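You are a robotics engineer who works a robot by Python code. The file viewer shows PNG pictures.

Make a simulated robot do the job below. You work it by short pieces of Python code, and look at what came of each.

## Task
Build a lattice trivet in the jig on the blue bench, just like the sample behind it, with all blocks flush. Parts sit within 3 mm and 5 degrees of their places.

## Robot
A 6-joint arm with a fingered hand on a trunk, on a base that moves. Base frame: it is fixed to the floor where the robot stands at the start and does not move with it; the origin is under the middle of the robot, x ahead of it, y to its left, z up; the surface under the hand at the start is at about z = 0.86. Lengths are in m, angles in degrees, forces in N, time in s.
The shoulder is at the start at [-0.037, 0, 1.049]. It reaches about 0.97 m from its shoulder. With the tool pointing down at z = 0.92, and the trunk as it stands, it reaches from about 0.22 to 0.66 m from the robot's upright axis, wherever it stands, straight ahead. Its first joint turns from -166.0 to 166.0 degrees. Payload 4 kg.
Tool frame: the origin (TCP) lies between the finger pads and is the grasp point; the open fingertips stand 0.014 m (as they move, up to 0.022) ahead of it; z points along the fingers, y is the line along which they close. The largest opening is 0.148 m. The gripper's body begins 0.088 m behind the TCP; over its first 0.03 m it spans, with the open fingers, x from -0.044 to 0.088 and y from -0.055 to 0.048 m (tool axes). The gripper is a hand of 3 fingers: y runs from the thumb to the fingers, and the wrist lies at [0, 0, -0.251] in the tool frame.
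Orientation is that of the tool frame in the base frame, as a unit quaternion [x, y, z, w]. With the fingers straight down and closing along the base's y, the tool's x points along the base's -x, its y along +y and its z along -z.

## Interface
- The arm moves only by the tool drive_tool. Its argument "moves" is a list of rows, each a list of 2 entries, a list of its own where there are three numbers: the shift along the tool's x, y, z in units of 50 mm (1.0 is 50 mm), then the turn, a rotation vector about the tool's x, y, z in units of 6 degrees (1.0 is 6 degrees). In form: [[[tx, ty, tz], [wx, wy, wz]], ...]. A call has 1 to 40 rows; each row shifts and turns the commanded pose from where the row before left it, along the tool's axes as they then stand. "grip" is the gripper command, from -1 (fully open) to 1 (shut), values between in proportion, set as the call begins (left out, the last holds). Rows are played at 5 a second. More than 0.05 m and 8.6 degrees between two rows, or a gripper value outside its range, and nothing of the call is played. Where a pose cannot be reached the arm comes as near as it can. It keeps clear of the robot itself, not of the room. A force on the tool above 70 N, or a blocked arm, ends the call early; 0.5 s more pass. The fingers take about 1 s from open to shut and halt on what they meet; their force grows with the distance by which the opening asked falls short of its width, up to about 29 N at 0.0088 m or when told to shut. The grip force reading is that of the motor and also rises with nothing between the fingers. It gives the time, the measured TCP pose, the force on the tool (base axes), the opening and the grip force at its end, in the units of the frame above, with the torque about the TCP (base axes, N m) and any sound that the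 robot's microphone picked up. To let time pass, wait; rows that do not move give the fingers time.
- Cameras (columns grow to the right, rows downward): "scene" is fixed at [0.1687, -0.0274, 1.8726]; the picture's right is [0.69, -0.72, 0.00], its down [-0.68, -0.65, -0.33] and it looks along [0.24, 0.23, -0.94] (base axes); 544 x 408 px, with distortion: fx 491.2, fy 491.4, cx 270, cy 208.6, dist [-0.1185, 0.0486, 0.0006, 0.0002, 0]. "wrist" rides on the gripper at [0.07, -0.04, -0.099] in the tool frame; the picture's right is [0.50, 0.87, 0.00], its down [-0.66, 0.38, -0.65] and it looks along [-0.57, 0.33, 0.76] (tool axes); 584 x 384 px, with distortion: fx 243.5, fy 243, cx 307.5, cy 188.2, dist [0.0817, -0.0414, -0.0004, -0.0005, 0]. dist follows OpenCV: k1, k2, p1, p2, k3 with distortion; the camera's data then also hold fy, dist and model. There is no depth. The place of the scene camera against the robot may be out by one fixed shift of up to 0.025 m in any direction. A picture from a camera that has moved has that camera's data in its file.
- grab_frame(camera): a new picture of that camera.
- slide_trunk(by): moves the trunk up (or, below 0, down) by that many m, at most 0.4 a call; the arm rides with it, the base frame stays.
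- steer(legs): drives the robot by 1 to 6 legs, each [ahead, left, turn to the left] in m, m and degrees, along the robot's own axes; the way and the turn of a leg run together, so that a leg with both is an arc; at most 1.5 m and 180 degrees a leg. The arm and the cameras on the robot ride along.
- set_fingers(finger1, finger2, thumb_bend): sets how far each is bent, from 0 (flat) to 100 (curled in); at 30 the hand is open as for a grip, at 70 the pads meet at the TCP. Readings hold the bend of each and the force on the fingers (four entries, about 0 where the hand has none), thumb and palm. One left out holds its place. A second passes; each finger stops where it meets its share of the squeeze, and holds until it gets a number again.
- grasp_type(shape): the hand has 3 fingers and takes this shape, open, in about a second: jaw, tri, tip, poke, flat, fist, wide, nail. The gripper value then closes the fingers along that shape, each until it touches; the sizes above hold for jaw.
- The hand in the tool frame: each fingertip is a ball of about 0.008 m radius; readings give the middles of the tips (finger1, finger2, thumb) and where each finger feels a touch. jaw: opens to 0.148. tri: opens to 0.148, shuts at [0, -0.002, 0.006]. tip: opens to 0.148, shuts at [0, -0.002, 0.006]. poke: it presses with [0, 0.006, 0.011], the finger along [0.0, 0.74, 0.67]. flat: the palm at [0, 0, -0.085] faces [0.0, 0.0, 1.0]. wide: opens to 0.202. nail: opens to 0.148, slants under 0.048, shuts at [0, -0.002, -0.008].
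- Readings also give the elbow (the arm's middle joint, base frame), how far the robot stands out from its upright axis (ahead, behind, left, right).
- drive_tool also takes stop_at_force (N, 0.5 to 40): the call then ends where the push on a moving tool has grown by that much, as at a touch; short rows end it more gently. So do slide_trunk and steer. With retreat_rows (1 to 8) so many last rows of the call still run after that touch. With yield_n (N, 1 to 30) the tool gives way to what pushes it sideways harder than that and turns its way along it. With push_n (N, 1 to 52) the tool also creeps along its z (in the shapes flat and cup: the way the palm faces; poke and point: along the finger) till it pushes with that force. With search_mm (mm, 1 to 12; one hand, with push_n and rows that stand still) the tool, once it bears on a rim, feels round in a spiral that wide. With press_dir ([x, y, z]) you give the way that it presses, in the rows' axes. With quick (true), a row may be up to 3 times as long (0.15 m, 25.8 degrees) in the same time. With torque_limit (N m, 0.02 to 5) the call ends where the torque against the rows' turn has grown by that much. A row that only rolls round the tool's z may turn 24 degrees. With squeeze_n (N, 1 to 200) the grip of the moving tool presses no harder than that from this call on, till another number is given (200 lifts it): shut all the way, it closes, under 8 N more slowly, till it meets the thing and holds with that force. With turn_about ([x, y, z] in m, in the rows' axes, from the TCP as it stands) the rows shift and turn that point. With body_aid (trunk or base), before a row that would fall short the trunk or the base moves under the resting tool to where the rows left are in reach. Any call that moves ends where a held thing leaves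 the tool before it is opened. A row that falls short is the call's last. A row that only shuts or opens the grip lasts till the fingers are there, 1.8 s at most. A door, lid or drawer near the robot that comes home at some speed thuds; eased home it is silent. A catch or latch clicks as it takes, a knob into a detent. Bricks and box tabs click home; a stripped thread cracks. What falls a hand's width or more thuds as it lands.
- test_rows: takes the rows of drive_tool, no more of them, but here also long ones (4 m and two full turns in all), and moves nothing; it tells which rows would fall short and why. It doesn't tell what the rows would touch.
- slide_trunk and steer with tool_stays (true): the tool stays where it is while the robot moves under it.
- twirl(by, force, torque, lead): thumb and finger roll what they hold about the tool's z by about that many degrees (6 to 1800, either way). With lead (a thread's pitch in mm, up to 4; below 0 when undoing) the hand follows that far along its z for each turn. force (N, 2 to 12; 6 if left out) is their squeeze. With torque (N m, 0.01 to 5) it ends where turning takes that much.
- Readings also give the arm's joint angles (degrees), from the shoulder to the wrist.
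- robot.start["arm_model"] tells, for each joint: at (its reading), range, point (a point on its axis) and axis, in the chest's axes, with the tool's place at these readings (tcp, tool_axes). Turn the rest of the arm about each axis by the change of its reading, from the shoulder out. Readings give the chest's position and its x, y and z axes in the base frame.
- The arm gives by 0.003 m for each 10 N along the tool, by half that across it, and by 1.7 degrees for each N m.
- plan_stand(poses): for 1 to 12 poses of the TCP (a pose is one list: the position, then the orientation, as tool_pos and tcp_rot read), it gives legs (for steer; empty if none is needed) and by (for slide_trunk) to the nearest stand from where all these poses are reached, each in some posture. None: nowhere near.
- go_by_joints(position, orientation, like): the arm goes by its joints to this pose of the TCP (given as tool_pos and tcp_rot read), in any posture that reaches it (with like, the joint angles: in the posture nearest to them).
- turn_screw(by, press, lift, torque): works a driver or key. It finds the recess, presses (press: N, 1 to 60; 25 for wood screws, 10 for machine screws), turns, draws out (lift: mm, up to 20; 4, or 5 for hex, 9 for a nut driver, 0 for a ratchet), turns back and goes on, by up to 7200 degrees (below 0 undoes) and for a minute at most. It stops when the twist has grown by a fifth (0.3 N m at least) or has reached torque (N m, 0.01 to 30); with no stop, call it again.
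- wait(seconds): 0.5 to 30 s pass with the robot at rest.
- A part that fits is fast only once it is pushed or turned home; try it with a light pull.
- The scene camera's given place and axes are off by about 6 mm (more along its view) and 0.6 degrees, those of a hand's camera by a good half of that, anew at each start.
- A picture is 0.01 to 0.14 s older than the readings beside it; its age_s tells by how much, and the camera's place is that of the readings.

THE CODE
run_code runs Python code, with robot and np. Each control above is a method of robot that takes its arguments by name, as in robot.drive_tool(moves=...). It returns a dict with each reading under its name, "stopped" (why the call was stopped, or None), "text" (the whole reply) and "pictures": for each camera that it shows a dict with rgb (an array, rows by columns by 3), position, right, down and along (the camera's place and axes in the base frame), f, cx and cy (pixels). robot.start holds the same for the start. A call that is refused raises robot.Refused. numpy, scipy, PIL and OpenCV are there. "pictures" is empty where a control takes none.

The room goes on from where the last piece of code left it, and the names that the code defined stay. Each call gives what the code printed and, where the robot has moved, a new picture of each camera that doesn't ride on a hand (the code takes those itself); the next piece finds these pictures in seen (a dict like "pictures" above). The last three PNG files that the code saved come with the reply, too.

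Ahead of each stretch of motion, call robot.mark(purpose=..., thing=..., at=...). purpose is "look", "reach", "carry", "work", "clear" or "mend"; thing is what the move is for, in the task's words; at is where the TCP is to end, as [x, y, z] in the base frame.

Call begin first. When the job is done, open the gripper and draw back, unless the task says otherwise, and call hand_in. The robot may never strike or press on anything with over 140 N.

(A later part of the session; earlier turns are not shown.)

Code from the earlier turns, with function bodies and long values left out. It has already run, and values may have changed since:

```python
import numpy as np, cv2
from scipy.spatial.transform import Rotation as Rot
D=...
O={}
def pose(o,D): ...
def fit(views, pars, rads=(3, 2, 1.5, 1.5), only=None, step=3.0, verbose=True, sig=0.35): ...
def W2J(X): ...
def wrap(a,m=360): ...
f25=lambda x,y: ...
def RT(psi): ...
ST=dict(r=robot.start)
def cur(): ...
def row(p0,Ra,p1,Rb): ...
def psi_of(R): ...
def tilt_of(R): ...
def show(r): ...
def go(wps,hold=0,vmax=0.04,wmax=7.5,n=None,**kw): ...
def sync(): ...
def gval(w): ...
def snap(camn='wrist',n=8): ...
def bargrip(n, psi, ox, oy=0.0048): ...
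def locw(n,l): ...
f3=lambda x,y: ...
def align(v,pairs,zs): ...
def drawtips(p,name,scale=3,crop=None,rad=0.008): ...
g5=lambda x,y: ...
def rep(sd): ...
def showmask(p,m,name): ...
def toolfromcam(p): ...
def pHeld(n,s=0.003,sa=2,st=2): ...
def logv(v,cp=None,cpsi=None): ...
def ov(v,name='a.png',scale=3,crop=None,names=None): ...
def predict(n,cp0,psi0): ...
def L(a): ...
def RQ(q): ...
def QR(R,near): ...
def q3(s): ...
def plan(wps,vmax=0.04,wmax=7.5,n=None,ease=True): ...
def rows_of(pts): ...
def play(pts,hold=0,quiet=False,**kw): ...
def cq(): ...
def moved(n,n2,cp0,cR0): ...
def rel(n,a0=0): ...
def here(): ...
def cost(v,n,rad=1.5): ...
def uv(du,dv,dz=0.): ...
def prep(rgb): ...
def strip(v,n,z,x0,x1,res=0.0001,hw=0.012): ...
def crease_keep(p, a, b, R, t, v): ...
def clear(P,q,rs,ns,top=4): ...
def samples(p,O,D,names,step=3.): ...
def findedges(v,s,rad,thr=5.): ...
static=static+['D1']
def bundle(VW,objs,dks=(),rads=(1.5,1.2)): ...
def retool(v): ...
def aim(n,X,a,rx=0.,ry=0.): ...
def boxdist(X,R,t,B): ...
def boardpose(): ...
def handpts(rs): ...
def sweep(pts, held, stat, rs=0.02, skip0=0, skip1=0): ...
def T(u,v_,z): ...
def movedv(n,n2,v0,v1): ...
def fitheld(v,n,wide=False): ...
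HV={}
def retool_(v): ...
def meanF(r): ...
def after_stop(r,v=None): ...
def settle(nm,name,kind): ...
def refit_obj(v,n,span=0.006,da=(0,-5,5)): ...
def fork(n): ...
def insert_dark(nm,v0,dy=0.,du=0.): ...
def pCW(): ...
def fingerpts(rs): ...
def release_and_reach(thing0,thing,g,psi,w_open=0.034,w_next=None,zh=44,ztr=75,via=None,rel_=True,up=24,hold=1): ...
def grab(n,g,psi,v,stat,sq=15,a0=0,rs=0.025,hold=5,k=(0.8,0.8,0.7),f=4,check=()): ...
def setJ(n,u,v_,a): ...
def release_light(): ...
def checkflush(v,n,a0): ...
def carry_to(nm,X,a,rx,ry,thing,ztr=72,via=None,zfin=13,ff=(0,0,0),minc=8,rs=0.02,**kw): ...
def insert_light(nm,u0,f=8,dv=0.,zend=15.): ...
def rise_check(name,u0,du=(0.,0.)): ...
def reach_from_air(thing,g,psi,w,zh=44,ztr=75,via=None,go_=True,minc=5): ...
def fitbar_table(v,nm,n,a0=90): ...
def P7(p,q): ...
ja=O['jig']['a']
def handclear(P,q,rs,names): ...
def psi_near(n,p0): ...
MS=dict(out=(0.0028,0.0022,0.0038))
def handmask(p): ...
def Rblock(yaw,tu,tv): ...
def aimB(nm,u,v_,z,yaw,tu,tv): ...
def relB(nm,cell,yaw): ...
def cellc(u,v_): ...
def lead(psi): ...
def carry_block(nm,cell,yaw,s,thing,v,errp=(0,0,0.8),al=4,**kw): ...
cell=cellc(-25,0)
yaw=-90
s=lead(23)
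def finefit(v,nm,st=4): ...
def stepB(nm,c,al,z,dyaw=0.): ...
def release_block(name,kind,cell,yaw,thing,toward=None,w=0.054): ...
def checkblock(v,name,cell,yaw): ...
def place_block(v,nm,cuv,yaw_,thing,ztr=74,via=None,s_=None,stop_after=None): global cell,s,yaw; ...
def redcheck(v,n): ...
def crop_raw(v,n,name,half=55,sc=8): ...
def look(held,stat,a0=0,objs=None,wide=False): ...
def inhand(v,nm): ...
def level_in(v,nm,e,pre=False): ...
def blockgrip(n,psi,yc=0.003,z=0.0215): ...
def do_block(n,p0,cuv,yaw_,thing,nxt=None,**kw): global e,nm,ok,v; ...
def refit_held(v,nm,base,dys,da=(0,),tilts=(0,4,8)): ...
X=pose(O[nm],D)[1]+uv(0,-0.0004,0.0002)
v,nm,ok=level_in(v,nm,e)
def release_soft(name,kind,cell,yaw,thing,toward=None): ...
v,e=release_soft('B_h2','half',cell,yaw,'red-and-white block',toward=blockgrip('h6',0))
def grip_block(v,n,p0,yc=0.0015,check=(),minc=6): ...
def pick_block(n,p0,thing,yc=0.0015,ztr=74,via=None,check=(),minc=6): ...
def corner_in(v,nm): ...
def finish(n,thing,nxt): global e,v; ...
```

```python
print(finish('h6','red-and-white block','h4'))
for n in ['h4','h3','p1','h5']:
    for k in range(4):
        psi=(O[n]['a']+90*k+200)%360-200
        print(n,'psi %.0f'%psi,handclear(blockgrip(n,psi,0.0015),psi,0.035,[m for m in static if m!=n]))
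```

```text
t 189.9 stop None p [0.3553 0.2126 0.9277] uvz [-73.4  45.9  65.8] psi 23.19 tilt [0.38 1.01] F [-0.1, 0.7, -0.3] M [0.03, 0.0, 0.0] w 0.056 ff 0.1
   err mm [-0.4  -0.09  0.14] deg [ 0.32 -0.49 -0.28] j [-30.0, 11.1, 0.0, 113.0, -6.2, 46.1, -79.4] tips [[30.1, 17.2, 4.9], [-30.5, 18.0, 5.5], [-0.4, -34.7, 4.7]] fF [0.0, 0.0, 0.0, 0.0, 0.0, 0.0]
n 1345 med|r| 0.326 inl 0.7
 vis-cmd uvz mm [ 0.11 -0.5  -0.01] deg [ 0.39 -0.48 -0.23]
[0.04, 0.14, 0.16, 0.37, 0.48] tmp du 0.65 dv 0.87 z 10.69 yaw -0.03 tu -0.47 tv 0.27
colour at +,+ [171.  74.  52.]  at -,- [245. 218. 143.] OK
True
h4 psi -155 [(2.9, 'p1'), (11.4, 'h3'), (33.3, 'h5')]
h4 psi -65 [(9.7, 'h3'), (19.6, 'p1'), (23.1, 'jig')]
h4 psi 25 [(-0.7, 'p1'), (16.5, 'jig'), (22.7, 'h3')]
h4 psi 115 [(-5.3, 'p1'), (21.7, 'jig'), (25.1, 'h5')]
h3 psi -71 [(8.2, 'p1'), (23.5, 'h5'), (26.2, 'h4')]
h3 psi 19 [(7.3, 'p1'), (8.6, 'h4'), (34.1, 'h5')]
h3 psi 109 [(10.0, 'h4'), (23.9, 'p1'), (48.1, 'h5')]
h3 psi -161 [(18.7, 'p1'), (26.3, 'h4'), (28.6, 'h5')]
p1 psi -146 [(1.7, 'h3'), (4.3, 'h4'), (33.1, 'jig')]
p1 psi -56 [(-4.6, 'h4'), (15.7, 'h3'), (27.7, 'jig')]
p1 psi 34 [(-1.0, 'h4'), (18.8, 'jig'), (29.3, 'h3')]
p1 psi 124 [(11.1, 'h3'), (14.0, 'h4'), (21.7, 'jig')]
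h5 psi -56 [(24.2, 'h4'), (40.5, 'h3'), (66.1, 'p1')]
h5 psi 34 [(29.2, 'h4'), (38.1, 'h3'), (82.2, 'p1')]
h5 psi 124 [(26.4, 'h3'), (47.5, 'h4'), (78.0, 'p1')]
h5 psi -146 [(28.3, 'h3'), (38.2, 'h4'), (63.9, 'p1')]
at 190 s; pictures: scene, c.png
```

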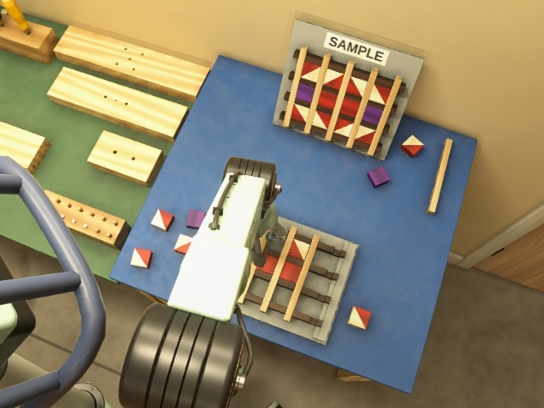

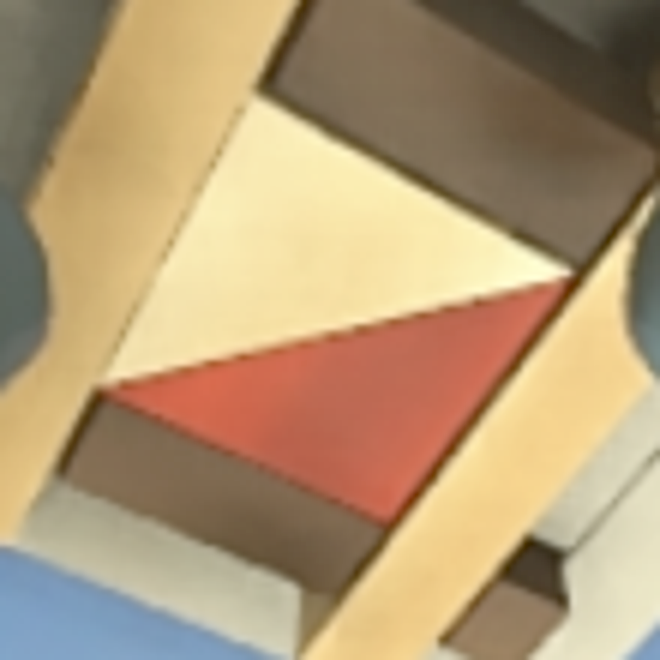

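```python
def level_in(v,nm,e,pre=False):
    ze=max(25.0,31.6-(inhand(v,nm)[2]-14.0));z0=min(30.3,e[2]-1.2);zs=np.linspace(max(z0,ze+0.9),ze,4);print('zend',round(ze,1))
    pts=[stepB(nm,0.5,3.2,zs[0]),stepB(nm,0.4,2.2,zs[1]),stepB(nm,0.25,1.2,zs[2]),stepB(nm,0.15,0.4,zs[3])]
    if pre or (e[:2]*s).min()<-0.2: pts=[aimB(nm,cell[0]+0.6*s[0],cell[1]+0.6*s[1],e[2]-0.1,yaw,e[4],e[5])]+pts
    r=play(pts,hold=1,stop_at_force=5)
    v,nm=look(nm,static,a0=yaw);finefit(v,nm);e=relB(nm,cell,yaw)
    ok=e[2]+np.abs(e[4:]).sum()*0.313<29.6 and np.abs(e[4:]).max()<3.5 and np.abs(e[:2]).max()<1.6
    if not ok: print('HALT level')
    return v,nm,ok
print(do_block('h4',-65,(-25,50),-90,'red-and-white block',nxt='p1',check=('h3','p1')))
```

```text
13 [(14.2, 'h4', 12), (19.9, 'h3', 12), (20.2, 'L1', 0), (20.3, 'D2', 0)]
t 192.9 stop None p [0.2446 0.3063 0.9079] uvz [-202.7  -19.7   46. ] psi -65.09 tilt [0.5  0.36] F [0.6, 0.4, -0.1] M [0.01, -0.01, -0.01] w 0.056 ff 0.0
   err mm [1.55 2.09 2.03] deg [ 0.36 -0.5  -0.55] j [-50.1, 11.9, 0.0, 119.8, -12.2, 41.7, 33.8] tips [[30.1, 17.2, 4.9], [-30.5, 18.0, 5.5], [-0.4, -34.7, 4.7]] fF [0.0, 0.0, 0.1, 0.0, 0.1, 0.1]
n 1314 med|r| 0.252 inl 0.82
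 vis-cmd uvz mm [-3.15  2.49  1.12] deg [ 0.3  -0.51 -0.42]
h4 uvz -201.58 -20.69 0.00 yaw -87.19 rx 0 ry 0
hand clear [(9.5, 'h3'), (20.0, 'p1'), (23.3, 'jig')]
colour at +,+ [157.  53.  33.]  at -,- [251. 231. 153.] OK
clear [(4.4, 'h4', 0), (9.5, 'h3', 0), (20.0, 'p1', 0)]
t 194.3 stop None p [0.2437 0.3032 0.8817] uvz [-200.2  -21.7   19.8] psi -64.93 tilt [0.56 0.46] F [0.0, 0.0, 0.6] M [0.03, -0.03, 0.0] w 0.056 ff 0.0
   err mm [ 1.56  1.27 -0.29] deg [ 0.46 -0.56 -0.59] j [-49.3, 14.3, 0.0, 121.5, -13.1, 37.6, 34.1] tips [[30.1, 17.2, 4.9], [-30.5, 18.0, 5.5], [-0.4, -34.7, 4.7]] fF [0.0, 0.1, 0.0, 0.0, 0.1, 0.0]
t 196.6 stop None p [0.2438 0.303  0.8822] uvz [-200.   -21.7   20.3] psi -64.93 tilt [0.56 0.46] F [0.4, -1.1, -0.3] M [0.02, -0.01, 0.02] w 0.0348 ff 8.6
   err mm [1.66 1.07 0.21] deg [ 0.46 -0.56 -0.59] j [-49.3, 14.2, 0.0, 121.6, -13.1, 37.6, 34.1] tips [[23.6, 11.4, 4.0], [-22.1, 10.2, 5.4], [0.6, -20.3, 4.2]] fF [7.1, 7.6, 0.1, 0.0, 2.0, 0.0]
['mean force: [0.06, 0.06, 0.09]', 'touch: [[0.0193, 0.0132, 0.0065], [-0.0169, 0.0112, 0.0056], [0.0003, -0.0141, 0.0053]]']
n 1050 med|r| 0.278 inl 0.79
 vis-cmd uvz mm [-1.96  2.3   0.11] deg [ 0.39 -0.5  -0.59]
 cost 0.066 h4h_62 uvz -201.90 -17.91 1.22 yaw 0.85 rx 0.94 ry -3.13
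 in hand [ 0.1  3.3 19. ]
h3 uvz -270.26 12.26 0.00 yaw -2.86 rx 0 ry 0
p1 uvz -203.39 39.26 0.00 yaw -78.84 rx 0 ry 0
[0.06, 0.06, 0.06, 0.06, 0.06]
cost 0.064 [ 0.1  3.3 19. ]
h4h_62 uvz -201.89 -17.92 1.22 yaw 0.85 rx 0.96 ry -3.19
(np.float64(-24.795314260465865), np.float64(50.07202144093996)) [-1. -1.] -65.1938005097862
8 [(13.4, 'L1', 6), (13.9, 'D2', 6), (15.8, 'B_h6', 6), (16.2, 'D1', 6)] [-64.3   0.    0. ] [-65.1  -0.   -7.8]
t 198.9 stop None p [0.3758 0.1643 0.9192] uvz [-20.9  46.1  57.3] psi -65.17 tilt [8.04 0.27] F [-0.6, 0.7, -0.2] M [-0.01, -0.01, 0.01] w 0.036 ff 7.4
   err mm [ 1.5  -2.78  1.4 ] deg [ 0.31 -0.27 -0.28] j [-25.2, 8.1, 0.0, 119.8, -13.0, 35.9, 9.9] tips [[23.4, 11.9, 5.3], [-22.0, 10.4, 5.3], [-0.1, -21.2, 3.8]] fF [8.5, 8.4, 0.1, 0.1, 0.3, 0.0]
n 1571 med|r| 0.345 inl 0.73
 vis-cmd uvz mm [0.55 0.83 0.64] deg [ 0.2  -0.47 -0.13]
 cost 0.088 h4h_63 uvz -23.05 53.40 38.05 yaw -1.24 rx 4.09 ry 4.59
 in hand [ 0.4  4.3 19.3]
cost 0.077 h4h_63 du 1.79 dv 3.35 z 37.91 yaw -1.47 tu -4.06 tv -4.37
t 200.1 stop None p [0.371  0.1667 0.9123] uvz [-25.   42.6  50.4] psi -63.72 tilt [ 7.81 -0.02] F [1.8, -1.0, 0.1] M [0.01, -0.02, 0.01] w 0.0351 ff 7.7
   err mm [ 1.41 -1.06  0.05] deg [ 0.06 -0.46 -0.33] j [-25.7, 8.4, 0.0, 120.5, -13.5, 35.3, 9.5] tips [[23.4, 11.9, 5.3], [-22.1, 10.0, 5.4], [-0.1, -19.6, 4.7]] fF [6.4, 7.5, 0.0, 0.1, 1.9, 0.1]
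n 1592 med|r| 0.319 inl 0.75
 vis-cmd uvz mm [0.51 0.87 0.11] deg [ 0.22 -0.63 -0.32]
 cost 0.085 h4h_64 uvz -25.61 49.23 31.78 yaw 0.06 rx 3.53 ry 4.84
 in hand [ 0.4  4.2 19.4]
cost 0.087 h4h_64 du -0.75 dv -0.81 z 31.73 yaw -0.07 tu -3.60 tv -4.82
zend 26.1
t 201.6 stop None p [0.3734 0.166  0.9077] uvz [-23.4  44.5  45.8] psi -64.01 tilt [2.44 1.31] F [0.2, -0.6, 0.4] M [0.04, 0.01, -0.01] w 0.0352 ff 8.2
   err mm [ 1.21 -1.05  0.49] deg [ 0.13 -0.39 -0.39] j [-23.3, 11.1, 0.0, 116.6, -5.9, 40.1, 1.3] tips [[23.4, 11.9, 5.3], [-22.1, 10.0, 5.4], [-0.1, -19.6, 4.7]] fF [7.2, 7.9, 0.0, 0.0, 2.2, 0.0]
n 1705 med|r| 0.304 inl 0.74
 vis-cmd uvz mm [-0.21  0.65  0.09] deg [ 0.21 -0.54 -0.38]
 cost 0.087 h4h_65 uvz -25.91 49.41 26.62 yaw 0.09 rx 0.67 ry -0.39
 in hand [ 0.6  4.  19. ]
cost 0.088 h4h_65 du -1.14 dv -0.69 z 26.65 yaw 0.10 tu -0.65 tv 0.43
t 203.7 stop None p [0.3726 0.1677 0.9269] uvz [-25.3  44.4  65. ] psi -64.01 tilt [1.09 0.67] F [0.6, 0.8, 0.0] M [-0.02, 0.03, -0.01] w 0.054 ff 0.0
   err mm [ 2.08 -2.99 -0.31] deg [ 0.2  -0.27 -0.39] j [-23.8, 9.9, 0.0, 114.2, -5.6, 45.4, 1.4] tips [[30.9, 18.5, 5.6], [-29.6, 16.9, 6.3], [-0.6, -34.9, 5.9]] fF [0.0, 0.0, 0.0, 0.0, 0.1, 0.0]
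n 1898 med|r| 0.313 inl 0.69
 vis-cmd uvz mm [1.68 0.69 0.61] deg [ 0.2  -0.3  -0.43]
[0.06, 0.15, 0.15, 0.4, 0.47] tmp du -1.95 dv -0.40 z 16.64 yaw 0.25 tu -0.92 tv -0.79
colour at +,+ [172.  60.  37.]  at -,- [250. 225. 148.] OK
False
at 204 s; pictures: scene, b.png, a.png, c.png
```

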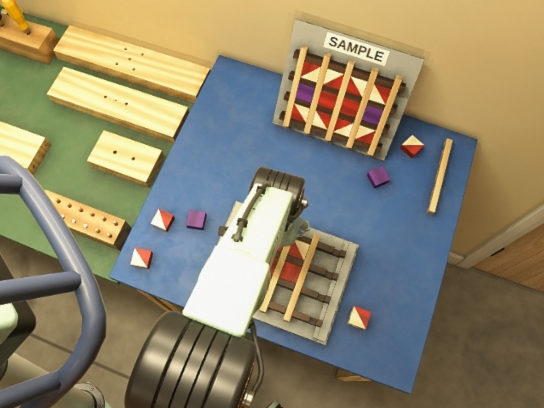

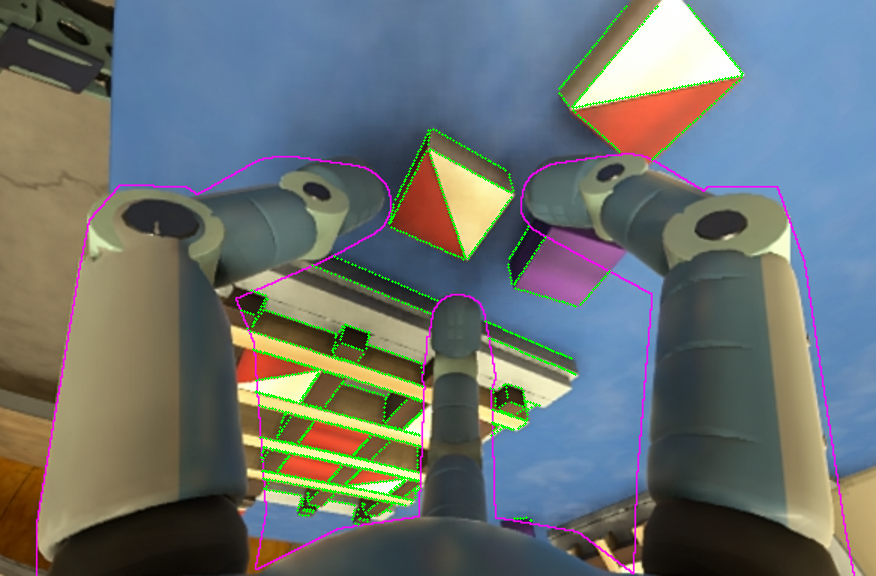

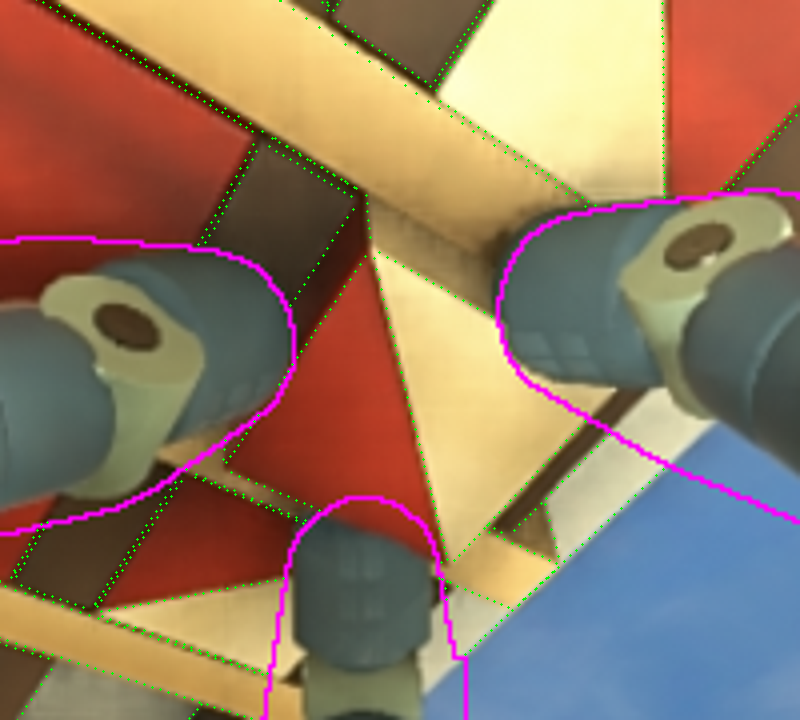

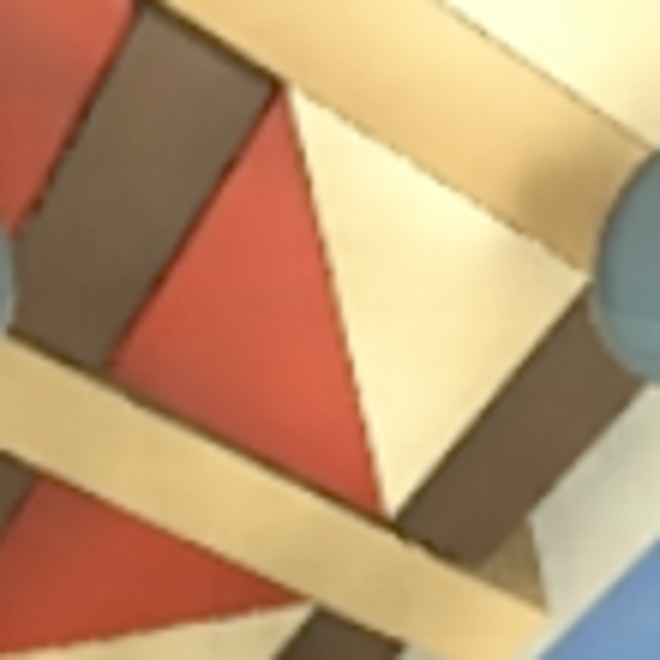

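```python
def checkblock(v,name,cell,yaw):
    # cost of the flush pose against raised poses, the block kept inside its cell
    res=[];vv=dict(v,names=[m for m in v['names'] if m!=name]+['tmp'])
    for dz in(0,0.002,0.005,0.009,0.013):
        O['tmp']=dict(O[name],rx=0.,ry=0.,dz=D['tp']+dz)
        try:
            fit([vv],[(('O','tmp',k),None,0.00015) for k in('x','y')]+[(('O','tmp','dz'),None,0.001),(('O','tmp','a'),None,0.5)],rads=(2,1.5,1.2),only=['tmp'],verbose=False,step=2);res.append((cost(vv,'tmp',1.2),dict(O['tmp'])))
        except Exception as e: pass
    res.sort(key=lambda x:x[0]);O['tmp']=res[0][1];print([round(float(c),2) for c,_ in res],end=' ');return relB('tmp',cell,yaw)
checkblock(v,'B_h4',cell,yaw)
print(do_block('p1',-56,(-75,0),-90,'purple block',nxt='h3',check=('h3',)))
```

```text
[0.06, 0.24, 0.29, 0.47, 0.53] tmp du -0.36 dv 0.44 z 10.58 yaw 0.04 tu 0.00 tv 0.00
7 [(14.2, 'p1', 6), (19.4, 'B_r2', 0), (20.1, 'L3', 0), (20.3, 'B_h6', 0)]
t 205.5 stop None p [0.2999 0.3286 0.9059] uvz [-201.8   39.9   44. ] psi -56.31 tilt [0.11 0.2 ] F [-0.6, -0.3, -0.3] M [-0.01, 0.02, 0.0] w 0.054 ff 0.2
   err mm [ 2.47 -0.4   0.03] deg [ 0.2  -0.11 -0.31] j [-46.6, 18.3, 0.0, 108.8, -10.4, 46.0, 19.6] tips [[30.9, 18.5, 5.6], [-29.6, 16.9, 6.3], [-0.6, -34.9, 5.9]] fF [0.1, 0.0, 0.0, 0.0, 0.0, 0.1]
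n 1136 med|r| 0.269 inl 0.8
 vis-cmd uvz mm [-1.49  2.79  0.53] deg [ 0.32 -0.28 -0.19]
p1 uvz -203.13 39.13 0.00 yaw -78.54 rx 0 ry 0
hand clear [(15.3, 'h3'), (27.8, 'jig'), (40.0, 'D1')]
clear [(4.4, 'p1', 1), (15.3, 'h3', 0), (27.8, 'jig', 1)]
t 207.0 stop None p [0.2971 0.3271 0.8829] uvz [-201.5   36.7   21. ] psi -56.21 tilt [0.26 0.25] F [-0.2, 0.1, -0.1] M [-0.01, -0.02, 0.0] w 0.054 ff 0.1
   err mm [ 0.89 -0.13  0.76] deg [ 0.25 -0.26 -0.51] j [-46.2, 20.0, 0.0, 110.6, -11.0, 42.4, 20.1] tips [[30.9, 18.5, 5.6], [-29.6, 16.9, 6.3], [-0.6, -34.9, 5.9]] fF [0.1, 0.0, 0.1, 0.1, 0.0, 0.0]
t 208.9 stop None p [0.2974 0.3274 0.8828] uvz [-201.6   37.1   20.9] psi -56.21 tilt [0.26 0.25] F [-0.1, -0.1, -0.7] M [0.0, -0.02, 0.0] w 0.0313 ff 7.9
   err mm [1.19 0.17 0.66] deg [ 0.25 -0.26 -0.51] j [-46.2, 20.0, 0.0, 110.5, -11.0, 42.4, 20.1] tips [[24.7, 11.1, 6.3], [-21.9, 10.2, 5.0], [-0.2, -17.1, 3.9]] fF [7.4, 6.8, 0.0, 0.0, 2.0, 0.0]
['mean force: [-0.08, 0.14, 0.02]', 'touch: [[0.0184, 0.0108, 0.0051], [-0.0185, 0.0107, 0.007], [0.0001, -0.0112, 0.0057]]']
n 945 med|r| 0.229 inl 0.85
 vis-cmd uvz mm [-1.49  1.19  1.49] deg [ 0.41 -0.29 -0.51]
 cost 0.138 p1h_66 uvz -203.21 44.03 0.93 yaw 10.53 rx -0.32 ry -3.23
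 in hand [-1.6  6.5 20.9]
h3 uvz -270.21 12.25 0.00 yaw -2.7 rx 0 ry 0
[0.14, 0.14, 0.14, 0.14, 0.14]
cost 0.138 [-1.6  6.5 20.9]
p1h_66 uvz -203.23 44.01 0.90 yaw 10.6 rx -0.33 ry -3.45
(np.float64(-74.79531426046586), np.float64(-0.10682008541532362)) [-1. -1.] -66.30230526396716
7 [(14.0, 'L2', 5), (15.1, 'D3', 5), (16.7, 'D2', 5), (17.2, 'B_h2', 5)] [-55.7   0.    0. ] [-66.2  -1.1  -8.5]
t 211.0 stop None p [0.305  0.1937 0.9179] uvz [-75.5  -7.8  56. ] psi -66.29 tilt [ 8.82 -0.73] F [0.4, -0.2, -0.8] M [-0.02, 0.0, -0.03] w 0.0322 ff 7.6
   err mm [ 0.56 -0.76 -1.25] deg [ 0.41 -0.31 -0.37] j [-35.4, 2.8, 0.0, 128.8, -20.6, 34.8, 27.5] tips [[22.8, 10.4, 5.0], [-22.8, 11.8, 5.3], [-0.2, -17.1, 3.9]] fF [8.3, 8.1, 0.0, 0.0, 0.9, 0.0]
n 1526 med|r| 0.276 inl 0.78
 vis-cmd uvz mm [-0.33  0.37  0.53] deg [ 0.42 -0.38 -0.27]
 cost 0.086 p1h_67 uvz -73.64 2.49 38.30 yaw 1.45 rx 3.83 ry 4.07
 in hand [-1.7  7.3 20.9]
cost 0.082 p1h_67 du 1.15 dv 2.59 z 38.32 yaw 1.31 tu -3.71 tv -4.20
t 212.1 stop None p [0.3008 0.1947 0.9127] uvz [-78.  -11.2  50.8] psi -67.47 tilt [ 8.83 -0.98] F [1.2, -0.8, 1.9] M [-0.01, -0.02, -0.05] w 0.0326 ff 8.2
   err mm [ 0.32 -0.59 -0.44] deg [ 0.56 -0.39 -0.23] j [-36.1, 3.4, 0.0, 129.5, -21.8, 34.0, 30.7] tips [[22.8, 10.4, 5.0], [-21.6, 10.4, 4.9], [0.0, -17.3, 2.2]] fF [6.2, 7.4, 0.1, 0.0, 2.5, 0.0]
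n 1512 med|r| 0.367 inl 0.68
 vis-cmd uvz mm [-0.67  0.92  0.61] deg [ 0.68 -0.46 -0.18]
 cost 0.182 p1h_68 uvz -75.92 -1.32 33.09 yaw 0.38 rx 2.8 ry 3.84
 in hand [-1.9  6.4 20.1]
cost 0.185 p1h_68 du -1.09 dv -1.22 z 33.05 yaw 0.07 tu -2.77 tv -3.62
zend 25.5
t 213.4 stop None p [0.3039 0.1944 0.9055] uvz [-76.5  -8.5  43.6] psi -67.71 tilt [ 5.14 -0.15] F [1.0, -0.7, 0.0] M [-0.05, -0.04, 0.03] w 0.0323 ff 7.5
   err mm [ 0.82 -0.15 -0.72] deg [ 0.45 -0.56 -0.2 ] j [-33.6, 5.3, 0.0, 127.3, -15.0, 35.5, 22.8] tips [[22.8, 10.4, 5.0], [-21.8, 10.6, 4.0], [-0.1, -15.9, 2.9]] fF [6.6, 7.2, 0.0, 0.0, 0.9, 0.0]
n 1610 med|r| 0.382 inl 0.68
 vis-cmd uvz mm [-0.8   0.8   0.76] deg [ 0.49 -0.58 -0.19]
 cost 0.288 p1h_69 uvz -75.89 -1.75 28.07 yaw 1.42 rx -0.25 ry -1.24
 in hand [-1.2  5.2 17.6]
cost 0.274 p1h_69 du -1.76 dv -2.24 z 28.87 yaw 1.23 tu 0.64 tv 1.92
HALT level
False
at 213 s; pictures: scene, b.png, a.png
```

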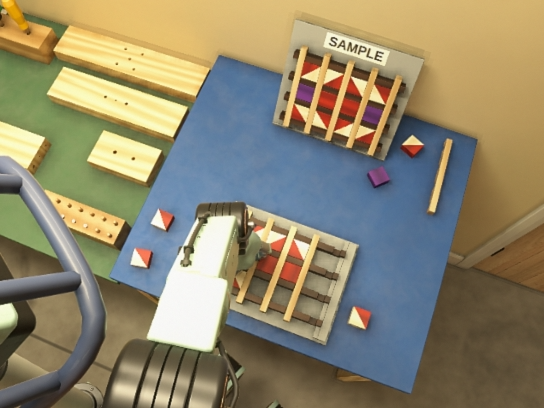

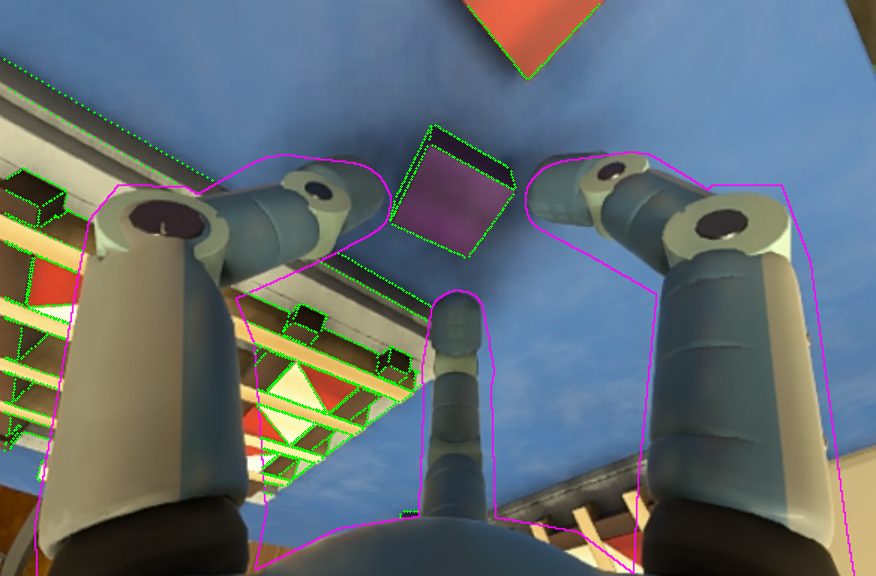

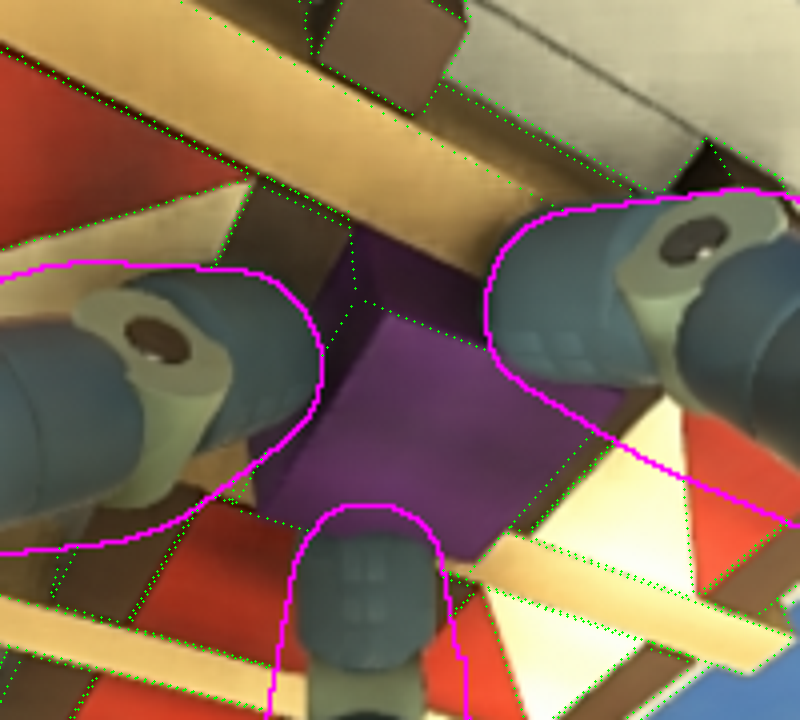

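```python
def refit_tilt(v,nm,tilts,piv=(0,0.011,0.005),base=None):
    # block turned about the line through the two finger pads
    b=dict(base or O[nm]);R0,t0=pose(b,D);P=v['tv']+v['Rv'].apply(piv);res=[]
    for tl in tilts:
      for dy in(-0.002,0,0.002):
        dR=Rot.from_rotvec(v['Rv'].apply([np.radians(tl),0,0]));t=P+dR.apply(t0-P)+v['Rv'].apply([0,dy,0]);e_=(dR*Rot.from_matrix(R0)).as_euler('xyz',degrees=True)
        O[nm]=dict(b,x=t[0],y=t[1],dz=t[2]-D['zt'],rx=e_[0],ry=e_[1],a=b['a']+wrap(e_[2]-b['a']))
        try:
            fit([v],pHeld(nm,0.002,2,3),rads=(3.5,2.5,2,1.5),only=[nm],verbose=False,step=2.5);res.append((cost(v,nm,1.5),tl,dict(O[nm])))
        except Exception as ex: pass
    res.sort(key=lambda x:x[0]);O[nm]=res[0][2];print([(round(float(c),2),tl) for c,tl,_ in res[:6]]);finefit(v,nm);print(np.round(inhand(v,nm),1))
movedv('p1h_67','tmp2',HV['p1h_67'],v)
refit_tilt(v,nm,(5,10,15,20,25,30),base=O['tmp2']);e=relB(nm,cell,yaw)
R_,t_=pose(O[nm],D);print(np.round([W2J(t_+R_@np.array([a*.01794,b*.01794,0]))*1e3-[cell[0],cell[1],0] for a in(-1,1) for b in(-1,1)],1))
ov(v,'a.png',6,crop=(230,80,400,230));print([l for l in ST['r']['text'].split('\n') if 'touch' in l or 'bend' in l or 'force' in l])
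```

```text
[(0.1, 15), (0.1, 10), (0.1, 10), (0.11, 15), (0.11, 5), (0.11, 20)]
cost 0.102 [-2.5  6.2 20.1]
p1h_69 du 0.24 dv -0.47 z 25.73 yaw 0.32 tu -0.91 tv 8.91
[[-17.8  17.1  22.7]
 [ 18.1  17.4  23.2]
 [-17.6 -18.3  28.3]
 [ 18.3 -18.1  28.8]]
['wrist_force: [1.0, -0.7, 0.0]', 'finger_force: 7.5', 'bend: [61.0, 61.0, 63.0]', 'finger forces: [6.6, 7.2, 0.0, 0.0, 0.9, 0.0]', 'touch: [[0.0172, 0.0114, 0.0045], [-0.018, 0.0107, 0.0063], [0.0006, -0.0102, 0.0053]]']
at 213 s; pictures: a.png
```

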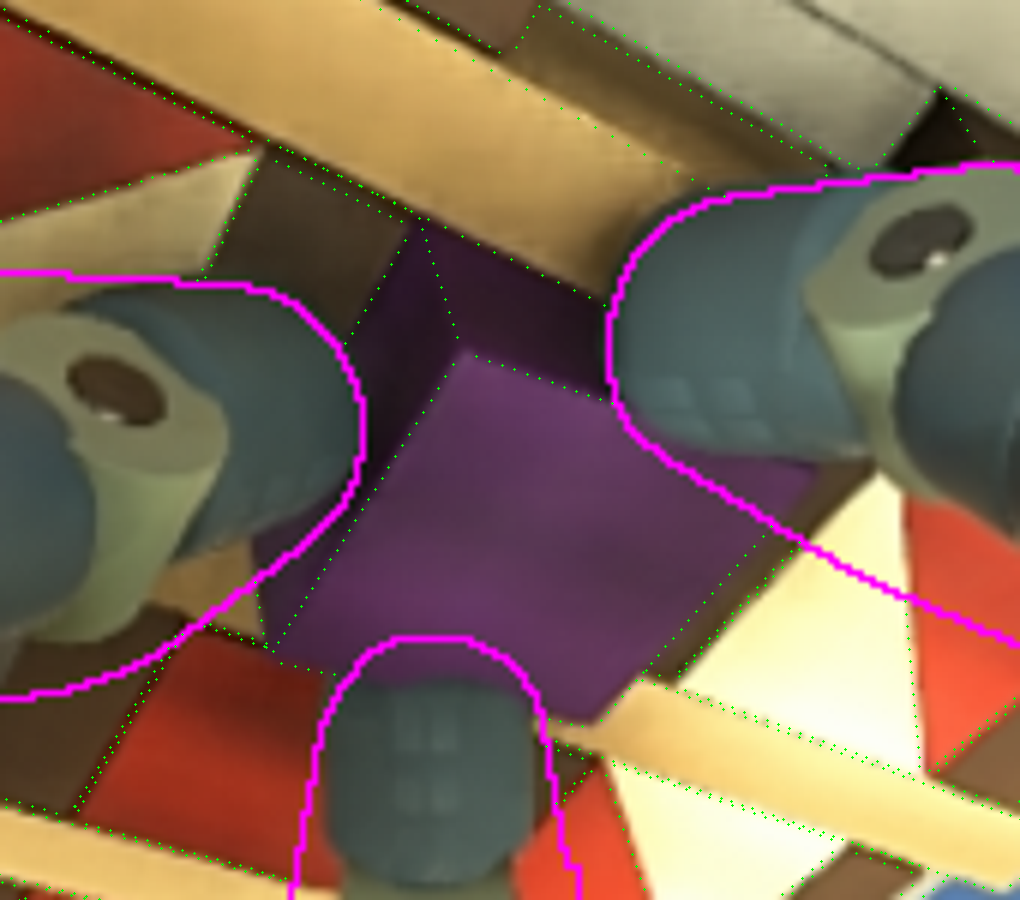

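```python
h=here();q=cq()
robot.mark(purpose='mend',thing='purple block',at=L(h[0]+uv(0,-0.0022,0.0005)))
r=play([(h[0]+uv(0,-0.0011,0.0004),q),(h[0]+uv(0,-0.0022,0.0006),q)],hold=1,stop_at_force=6)
v,nm=look(nm,static,a0=yaw)
refit_tilt(v,nm,(0,-3,-6,-9));e=relB(nm,cell,yaw)
R_,t_=pose(O[nm],D);print(np.round([W2J(t_+R_@np.array([a*.01794,b*.01794,0]))*1e3-[cell[0],cell[1],0] for a in(-1,1) for b in(-1,1)],1))
ov(v,'a.png',6,crop=(230,80,400,230))
```

```text
t 214.2 stop None p [0.3018 0.1927 0.9062] uvz [-75.8 -11.1  44.3] psi -67.71 tilt [ 5.21 -0.05] F [3.0, 0.3, 1.3] M [-0.02, -0.03, 0.03] w 0.0325 ff 7.9
   err mm [ 0.74 -1.   -0.62] deg [ 0.55 -0.62 -0.2 ] j [-33.7, 5.1, 0.0, 127.7, -15.2, 35.1, 23.0] tips [[22.8, 10.4, 5.0], [-21.8, 10.6, 4.0], [-0.1, -15.9, 2.9]] fF [7.1, 7.5, 0.0, 0.0, 0.5, 0.0]
n 1602 med|r| 0.374 inl 0.69
 vis-cmd uvz mm [-0.81  1.8  -0.21] deg [ 0.53 -0.72 -0.2 ]
 cost 0.105 p1h_70 uvz -74.82 -0.79 25.81 yaw 0.22 rx 0.75 ry -7.92
 in hand [-2.2  7.2 19.7]
[(0.11, 0), (0.11, -3), (0.11, -6), (0.17, -9), (0.22, -3), (0.22, -6)]
cost 0.098 [-2.3  7.2 19.8]
p1h_70 du 0.08 dv -0.66 z 25.76 yaw 0.31 tu -0.91 tv 7.90
[[-17.9  17.   23. ]
 [ 17.9  17.2  23.6]
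 [-17.8 -18.5  28. ]
 [ 18.1 -18.3  28.5]]
at 214 s; pictures: scene, a.png
```

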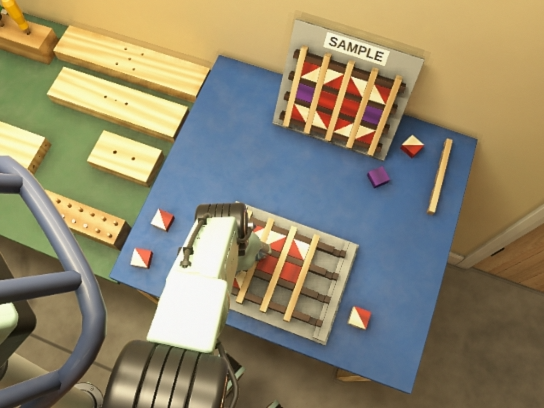

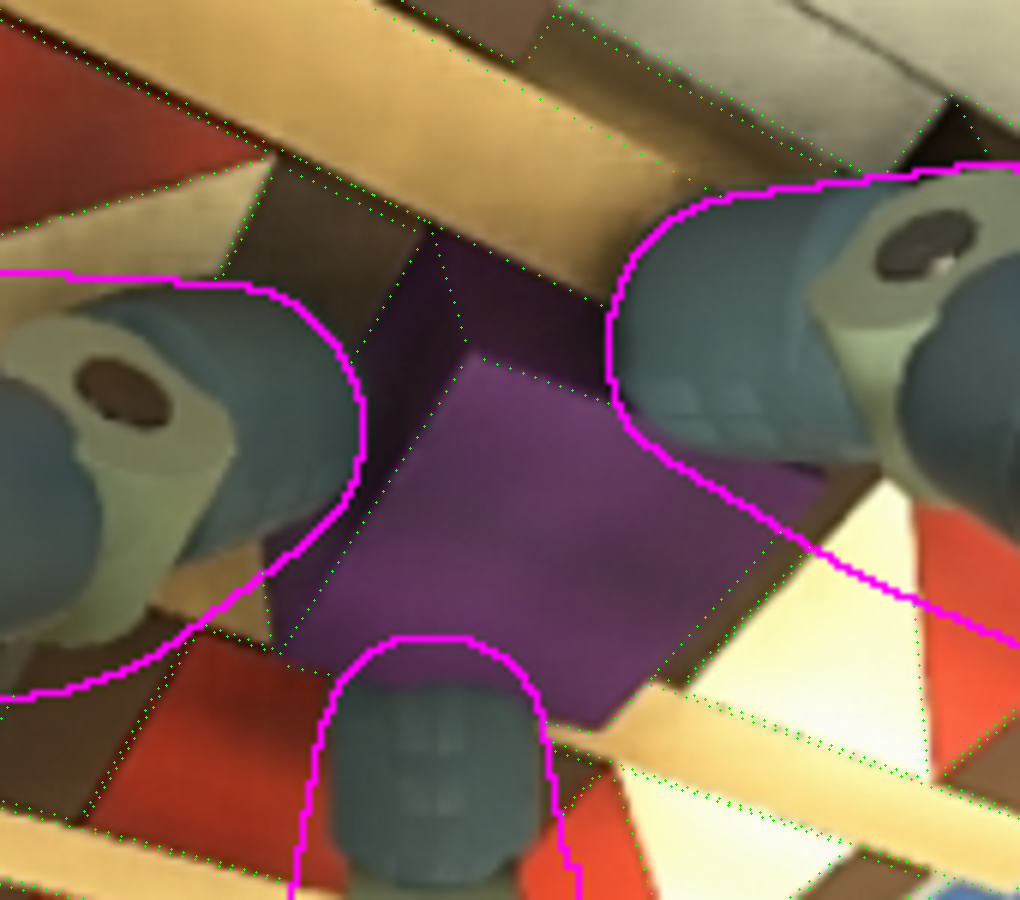

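```python
pts=[aimB(nm,cell[0]+0.05,cell[1]+dv_,z_,yaw+0.15,-0.5,tv_) for dv_,z_,tv_ in((0.2,26.5,6),(0.7,27.2,4),(0.8,27.5,3))]
robot.mark(purpose='mend',thing='purple block',at=L(pts[-1][0]))
r=play(pts,hold=1,stop_at_force=6)
v,nm=look(nm,static,a0=yaw)
refit_tilt(v,nm,(0,-3,3));e=relB(nm,cell,yaw)
R_,t_=pose(O[nm],D);print(np.round([W2J(t_+R_@np.array([a*.01794,b*.01794,0]))*1e3-[cell[0],cell[1],0] for a in(-1,1) for b in(-1,1)],1))
ov(v,'a.png',6,crop=(230,80,400,230));print(r['bend'])
```

```text
t 215.2 stop None p [0.2997 0.1923 0.9078] uvz [-76.2 -13.2  45.9] psi -68.1 tilt [9.42 1.89] F [1.5, -0.6, 1.2] M [0.01, -0.04, -0.03] w 0.0321 ff 8.2
   err mm [-1.25 -1.28  0.21] deg [ 0.3  -0.46 -0.39] j [-34.1, 2.8, 0.0, 131.7, -19.3, 29.3, 27.8] tips [[22.8, 10.4, 5.0], [-21.8, 10.6, 4.0], [0.3, -15.2, 2.5]] fF [6.1, 6.8, 0.1, 0.0, 1.3, 0.0]
n 1589 med|r| 0.399 inl 0.7
 vis-cmd uvz mm [-1.02  0.23 -0.27] deg [ 0.35 -0.48 -0.44]
 cost 0.096 p1h_71 uvz -76.19 -1.79 28.33 yaw 0.82 rx 0.94 ry -1.28
 in hand [-1.   6.6 18.5]
[(0.1, 3), (0.1, 3), (0.11, 0), (0.12, 0), (0.12, -3), (0.13, -3)]
cost 0.093 [-1.2  6.7 18.7]
p1h_71 du -1.24 dv -1.50 z 28.14 yaw 0.82 tu -0.98 tv 1.08
[[-19.4  16.2  27.5]
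 [ 16.4  16.7  28.1]
 [-18.9 -19.7  28.2]
 [ 16.9 -19.2  28.8]]
[61.0, 61.0, 64.0]
at 215 s; pictures: scene, a.png
```

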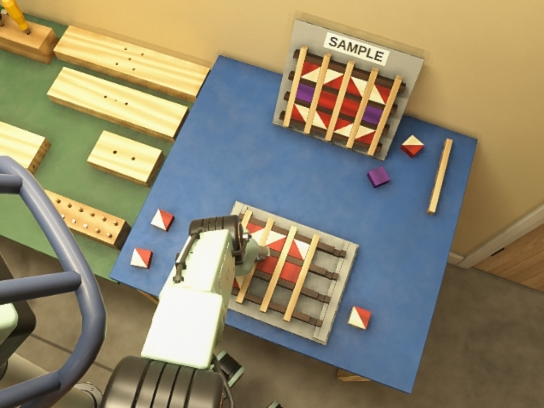

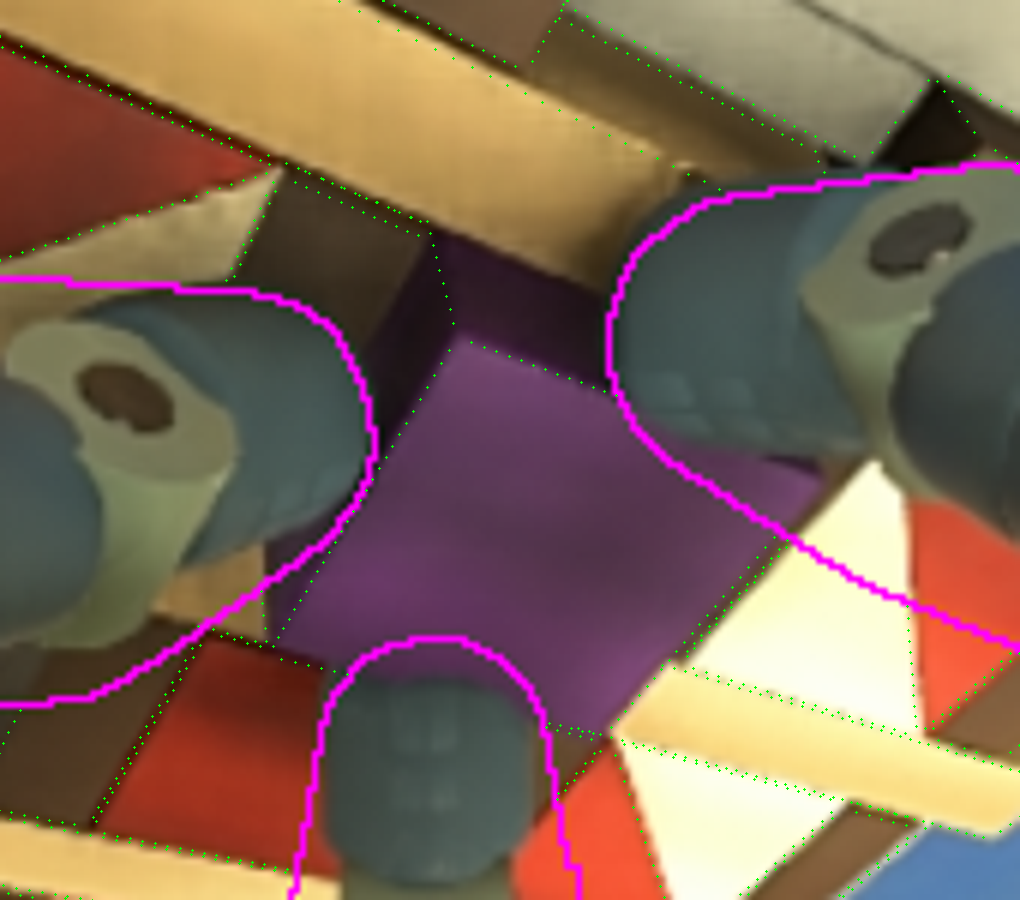

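```python
def release_soft(name,kind,cell,yaw,thing,toward=None,dth=3):
    h=here();q=cq();d=np.zeros(2)
    if toward is not None:
        d=(W2J(toward)-W2J(h[0]))[:2];d=d/np.linalg.norm(d)*0.004
    robot.mark(purpose='clear',thing=thing,at=L(h[0]+uv(d[0],d[1],0.02)))
    b=ST['r']['bend'];ST['r']=robot.set_fingers(finger1=56.5,finger2=56.5,thumb_bend=float(b[2]-dth));print([l for l in ST['r']['text'].split('\n') if 'force' in l])
    q0=np.array([q[0],0,0])
    r=play([(h[0]+[0,0,0.008],q*0.7+q0*0.3),(h[0]+uv(d[0],d[1],0.02),q*0.4+q0*0.6)])
    O[name]=dict(kind=kind,x=0,y=0,a=0,dz=D['tp']);setJ(name,cell[0],cell[1],yaw)
    MS['on']=False
    v,_=look(None,static)
    static.append(name);v['names'].append(name)
    return v,checkblock(v,name,cell,yaw)
v,e=release_soft('B_p1','block',cell,yaw,'purple block',toward=blockgrip('h3',0))
crop_raw(v,'B_p1','c.png',sc=7)
```

```text
['wrist_force: [0.8, -0.1, 4.9]', 'mean force: [1.14, 0.18, 1.78]', 'finger_force: 2.0', 'finger forces: [0.1, 0.0, 0.0, 0.1, 5.0, 0.1]']
t 217.4 stop None p [0.2997 0.1983 0.9265] uvz [-81.8 -10.9  64.6] psi -68.29 tilt [3.53 0.92] F [-0.4, 1.0, 0.8] M [-0.02, 0.0, -0.01] w 0.0358 ff 0.1
   err mm [-0.15  0.87 -1.09] deg [ 0.29  0.07 -0.46] j [-33.6, 3.1, 0.0, 125.9, -11.0, 39.3, 19.6] tips [[29.9, 17.2, 6.4], [-29.5, 16.5, 4.7], [0.4, -25.3, 6.6]] fF [0.0, 0.0, 0.0, 0.1, 0.0, 0.1]
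n 1686 med|r| 0.354 inl 0.72
 vis-cmd uvz mm [-1.85  0.5  -0.18] deg [ 0.33 -0.15 -0.43]
[0.05, 0.06, 0.06, 0.5, 0.52] tmp du -0.15 dv -0.06 z 13.46 yaw 0.30 tu 0.00 tv 0.00
at 217 s; pictures: scene, c.png
```

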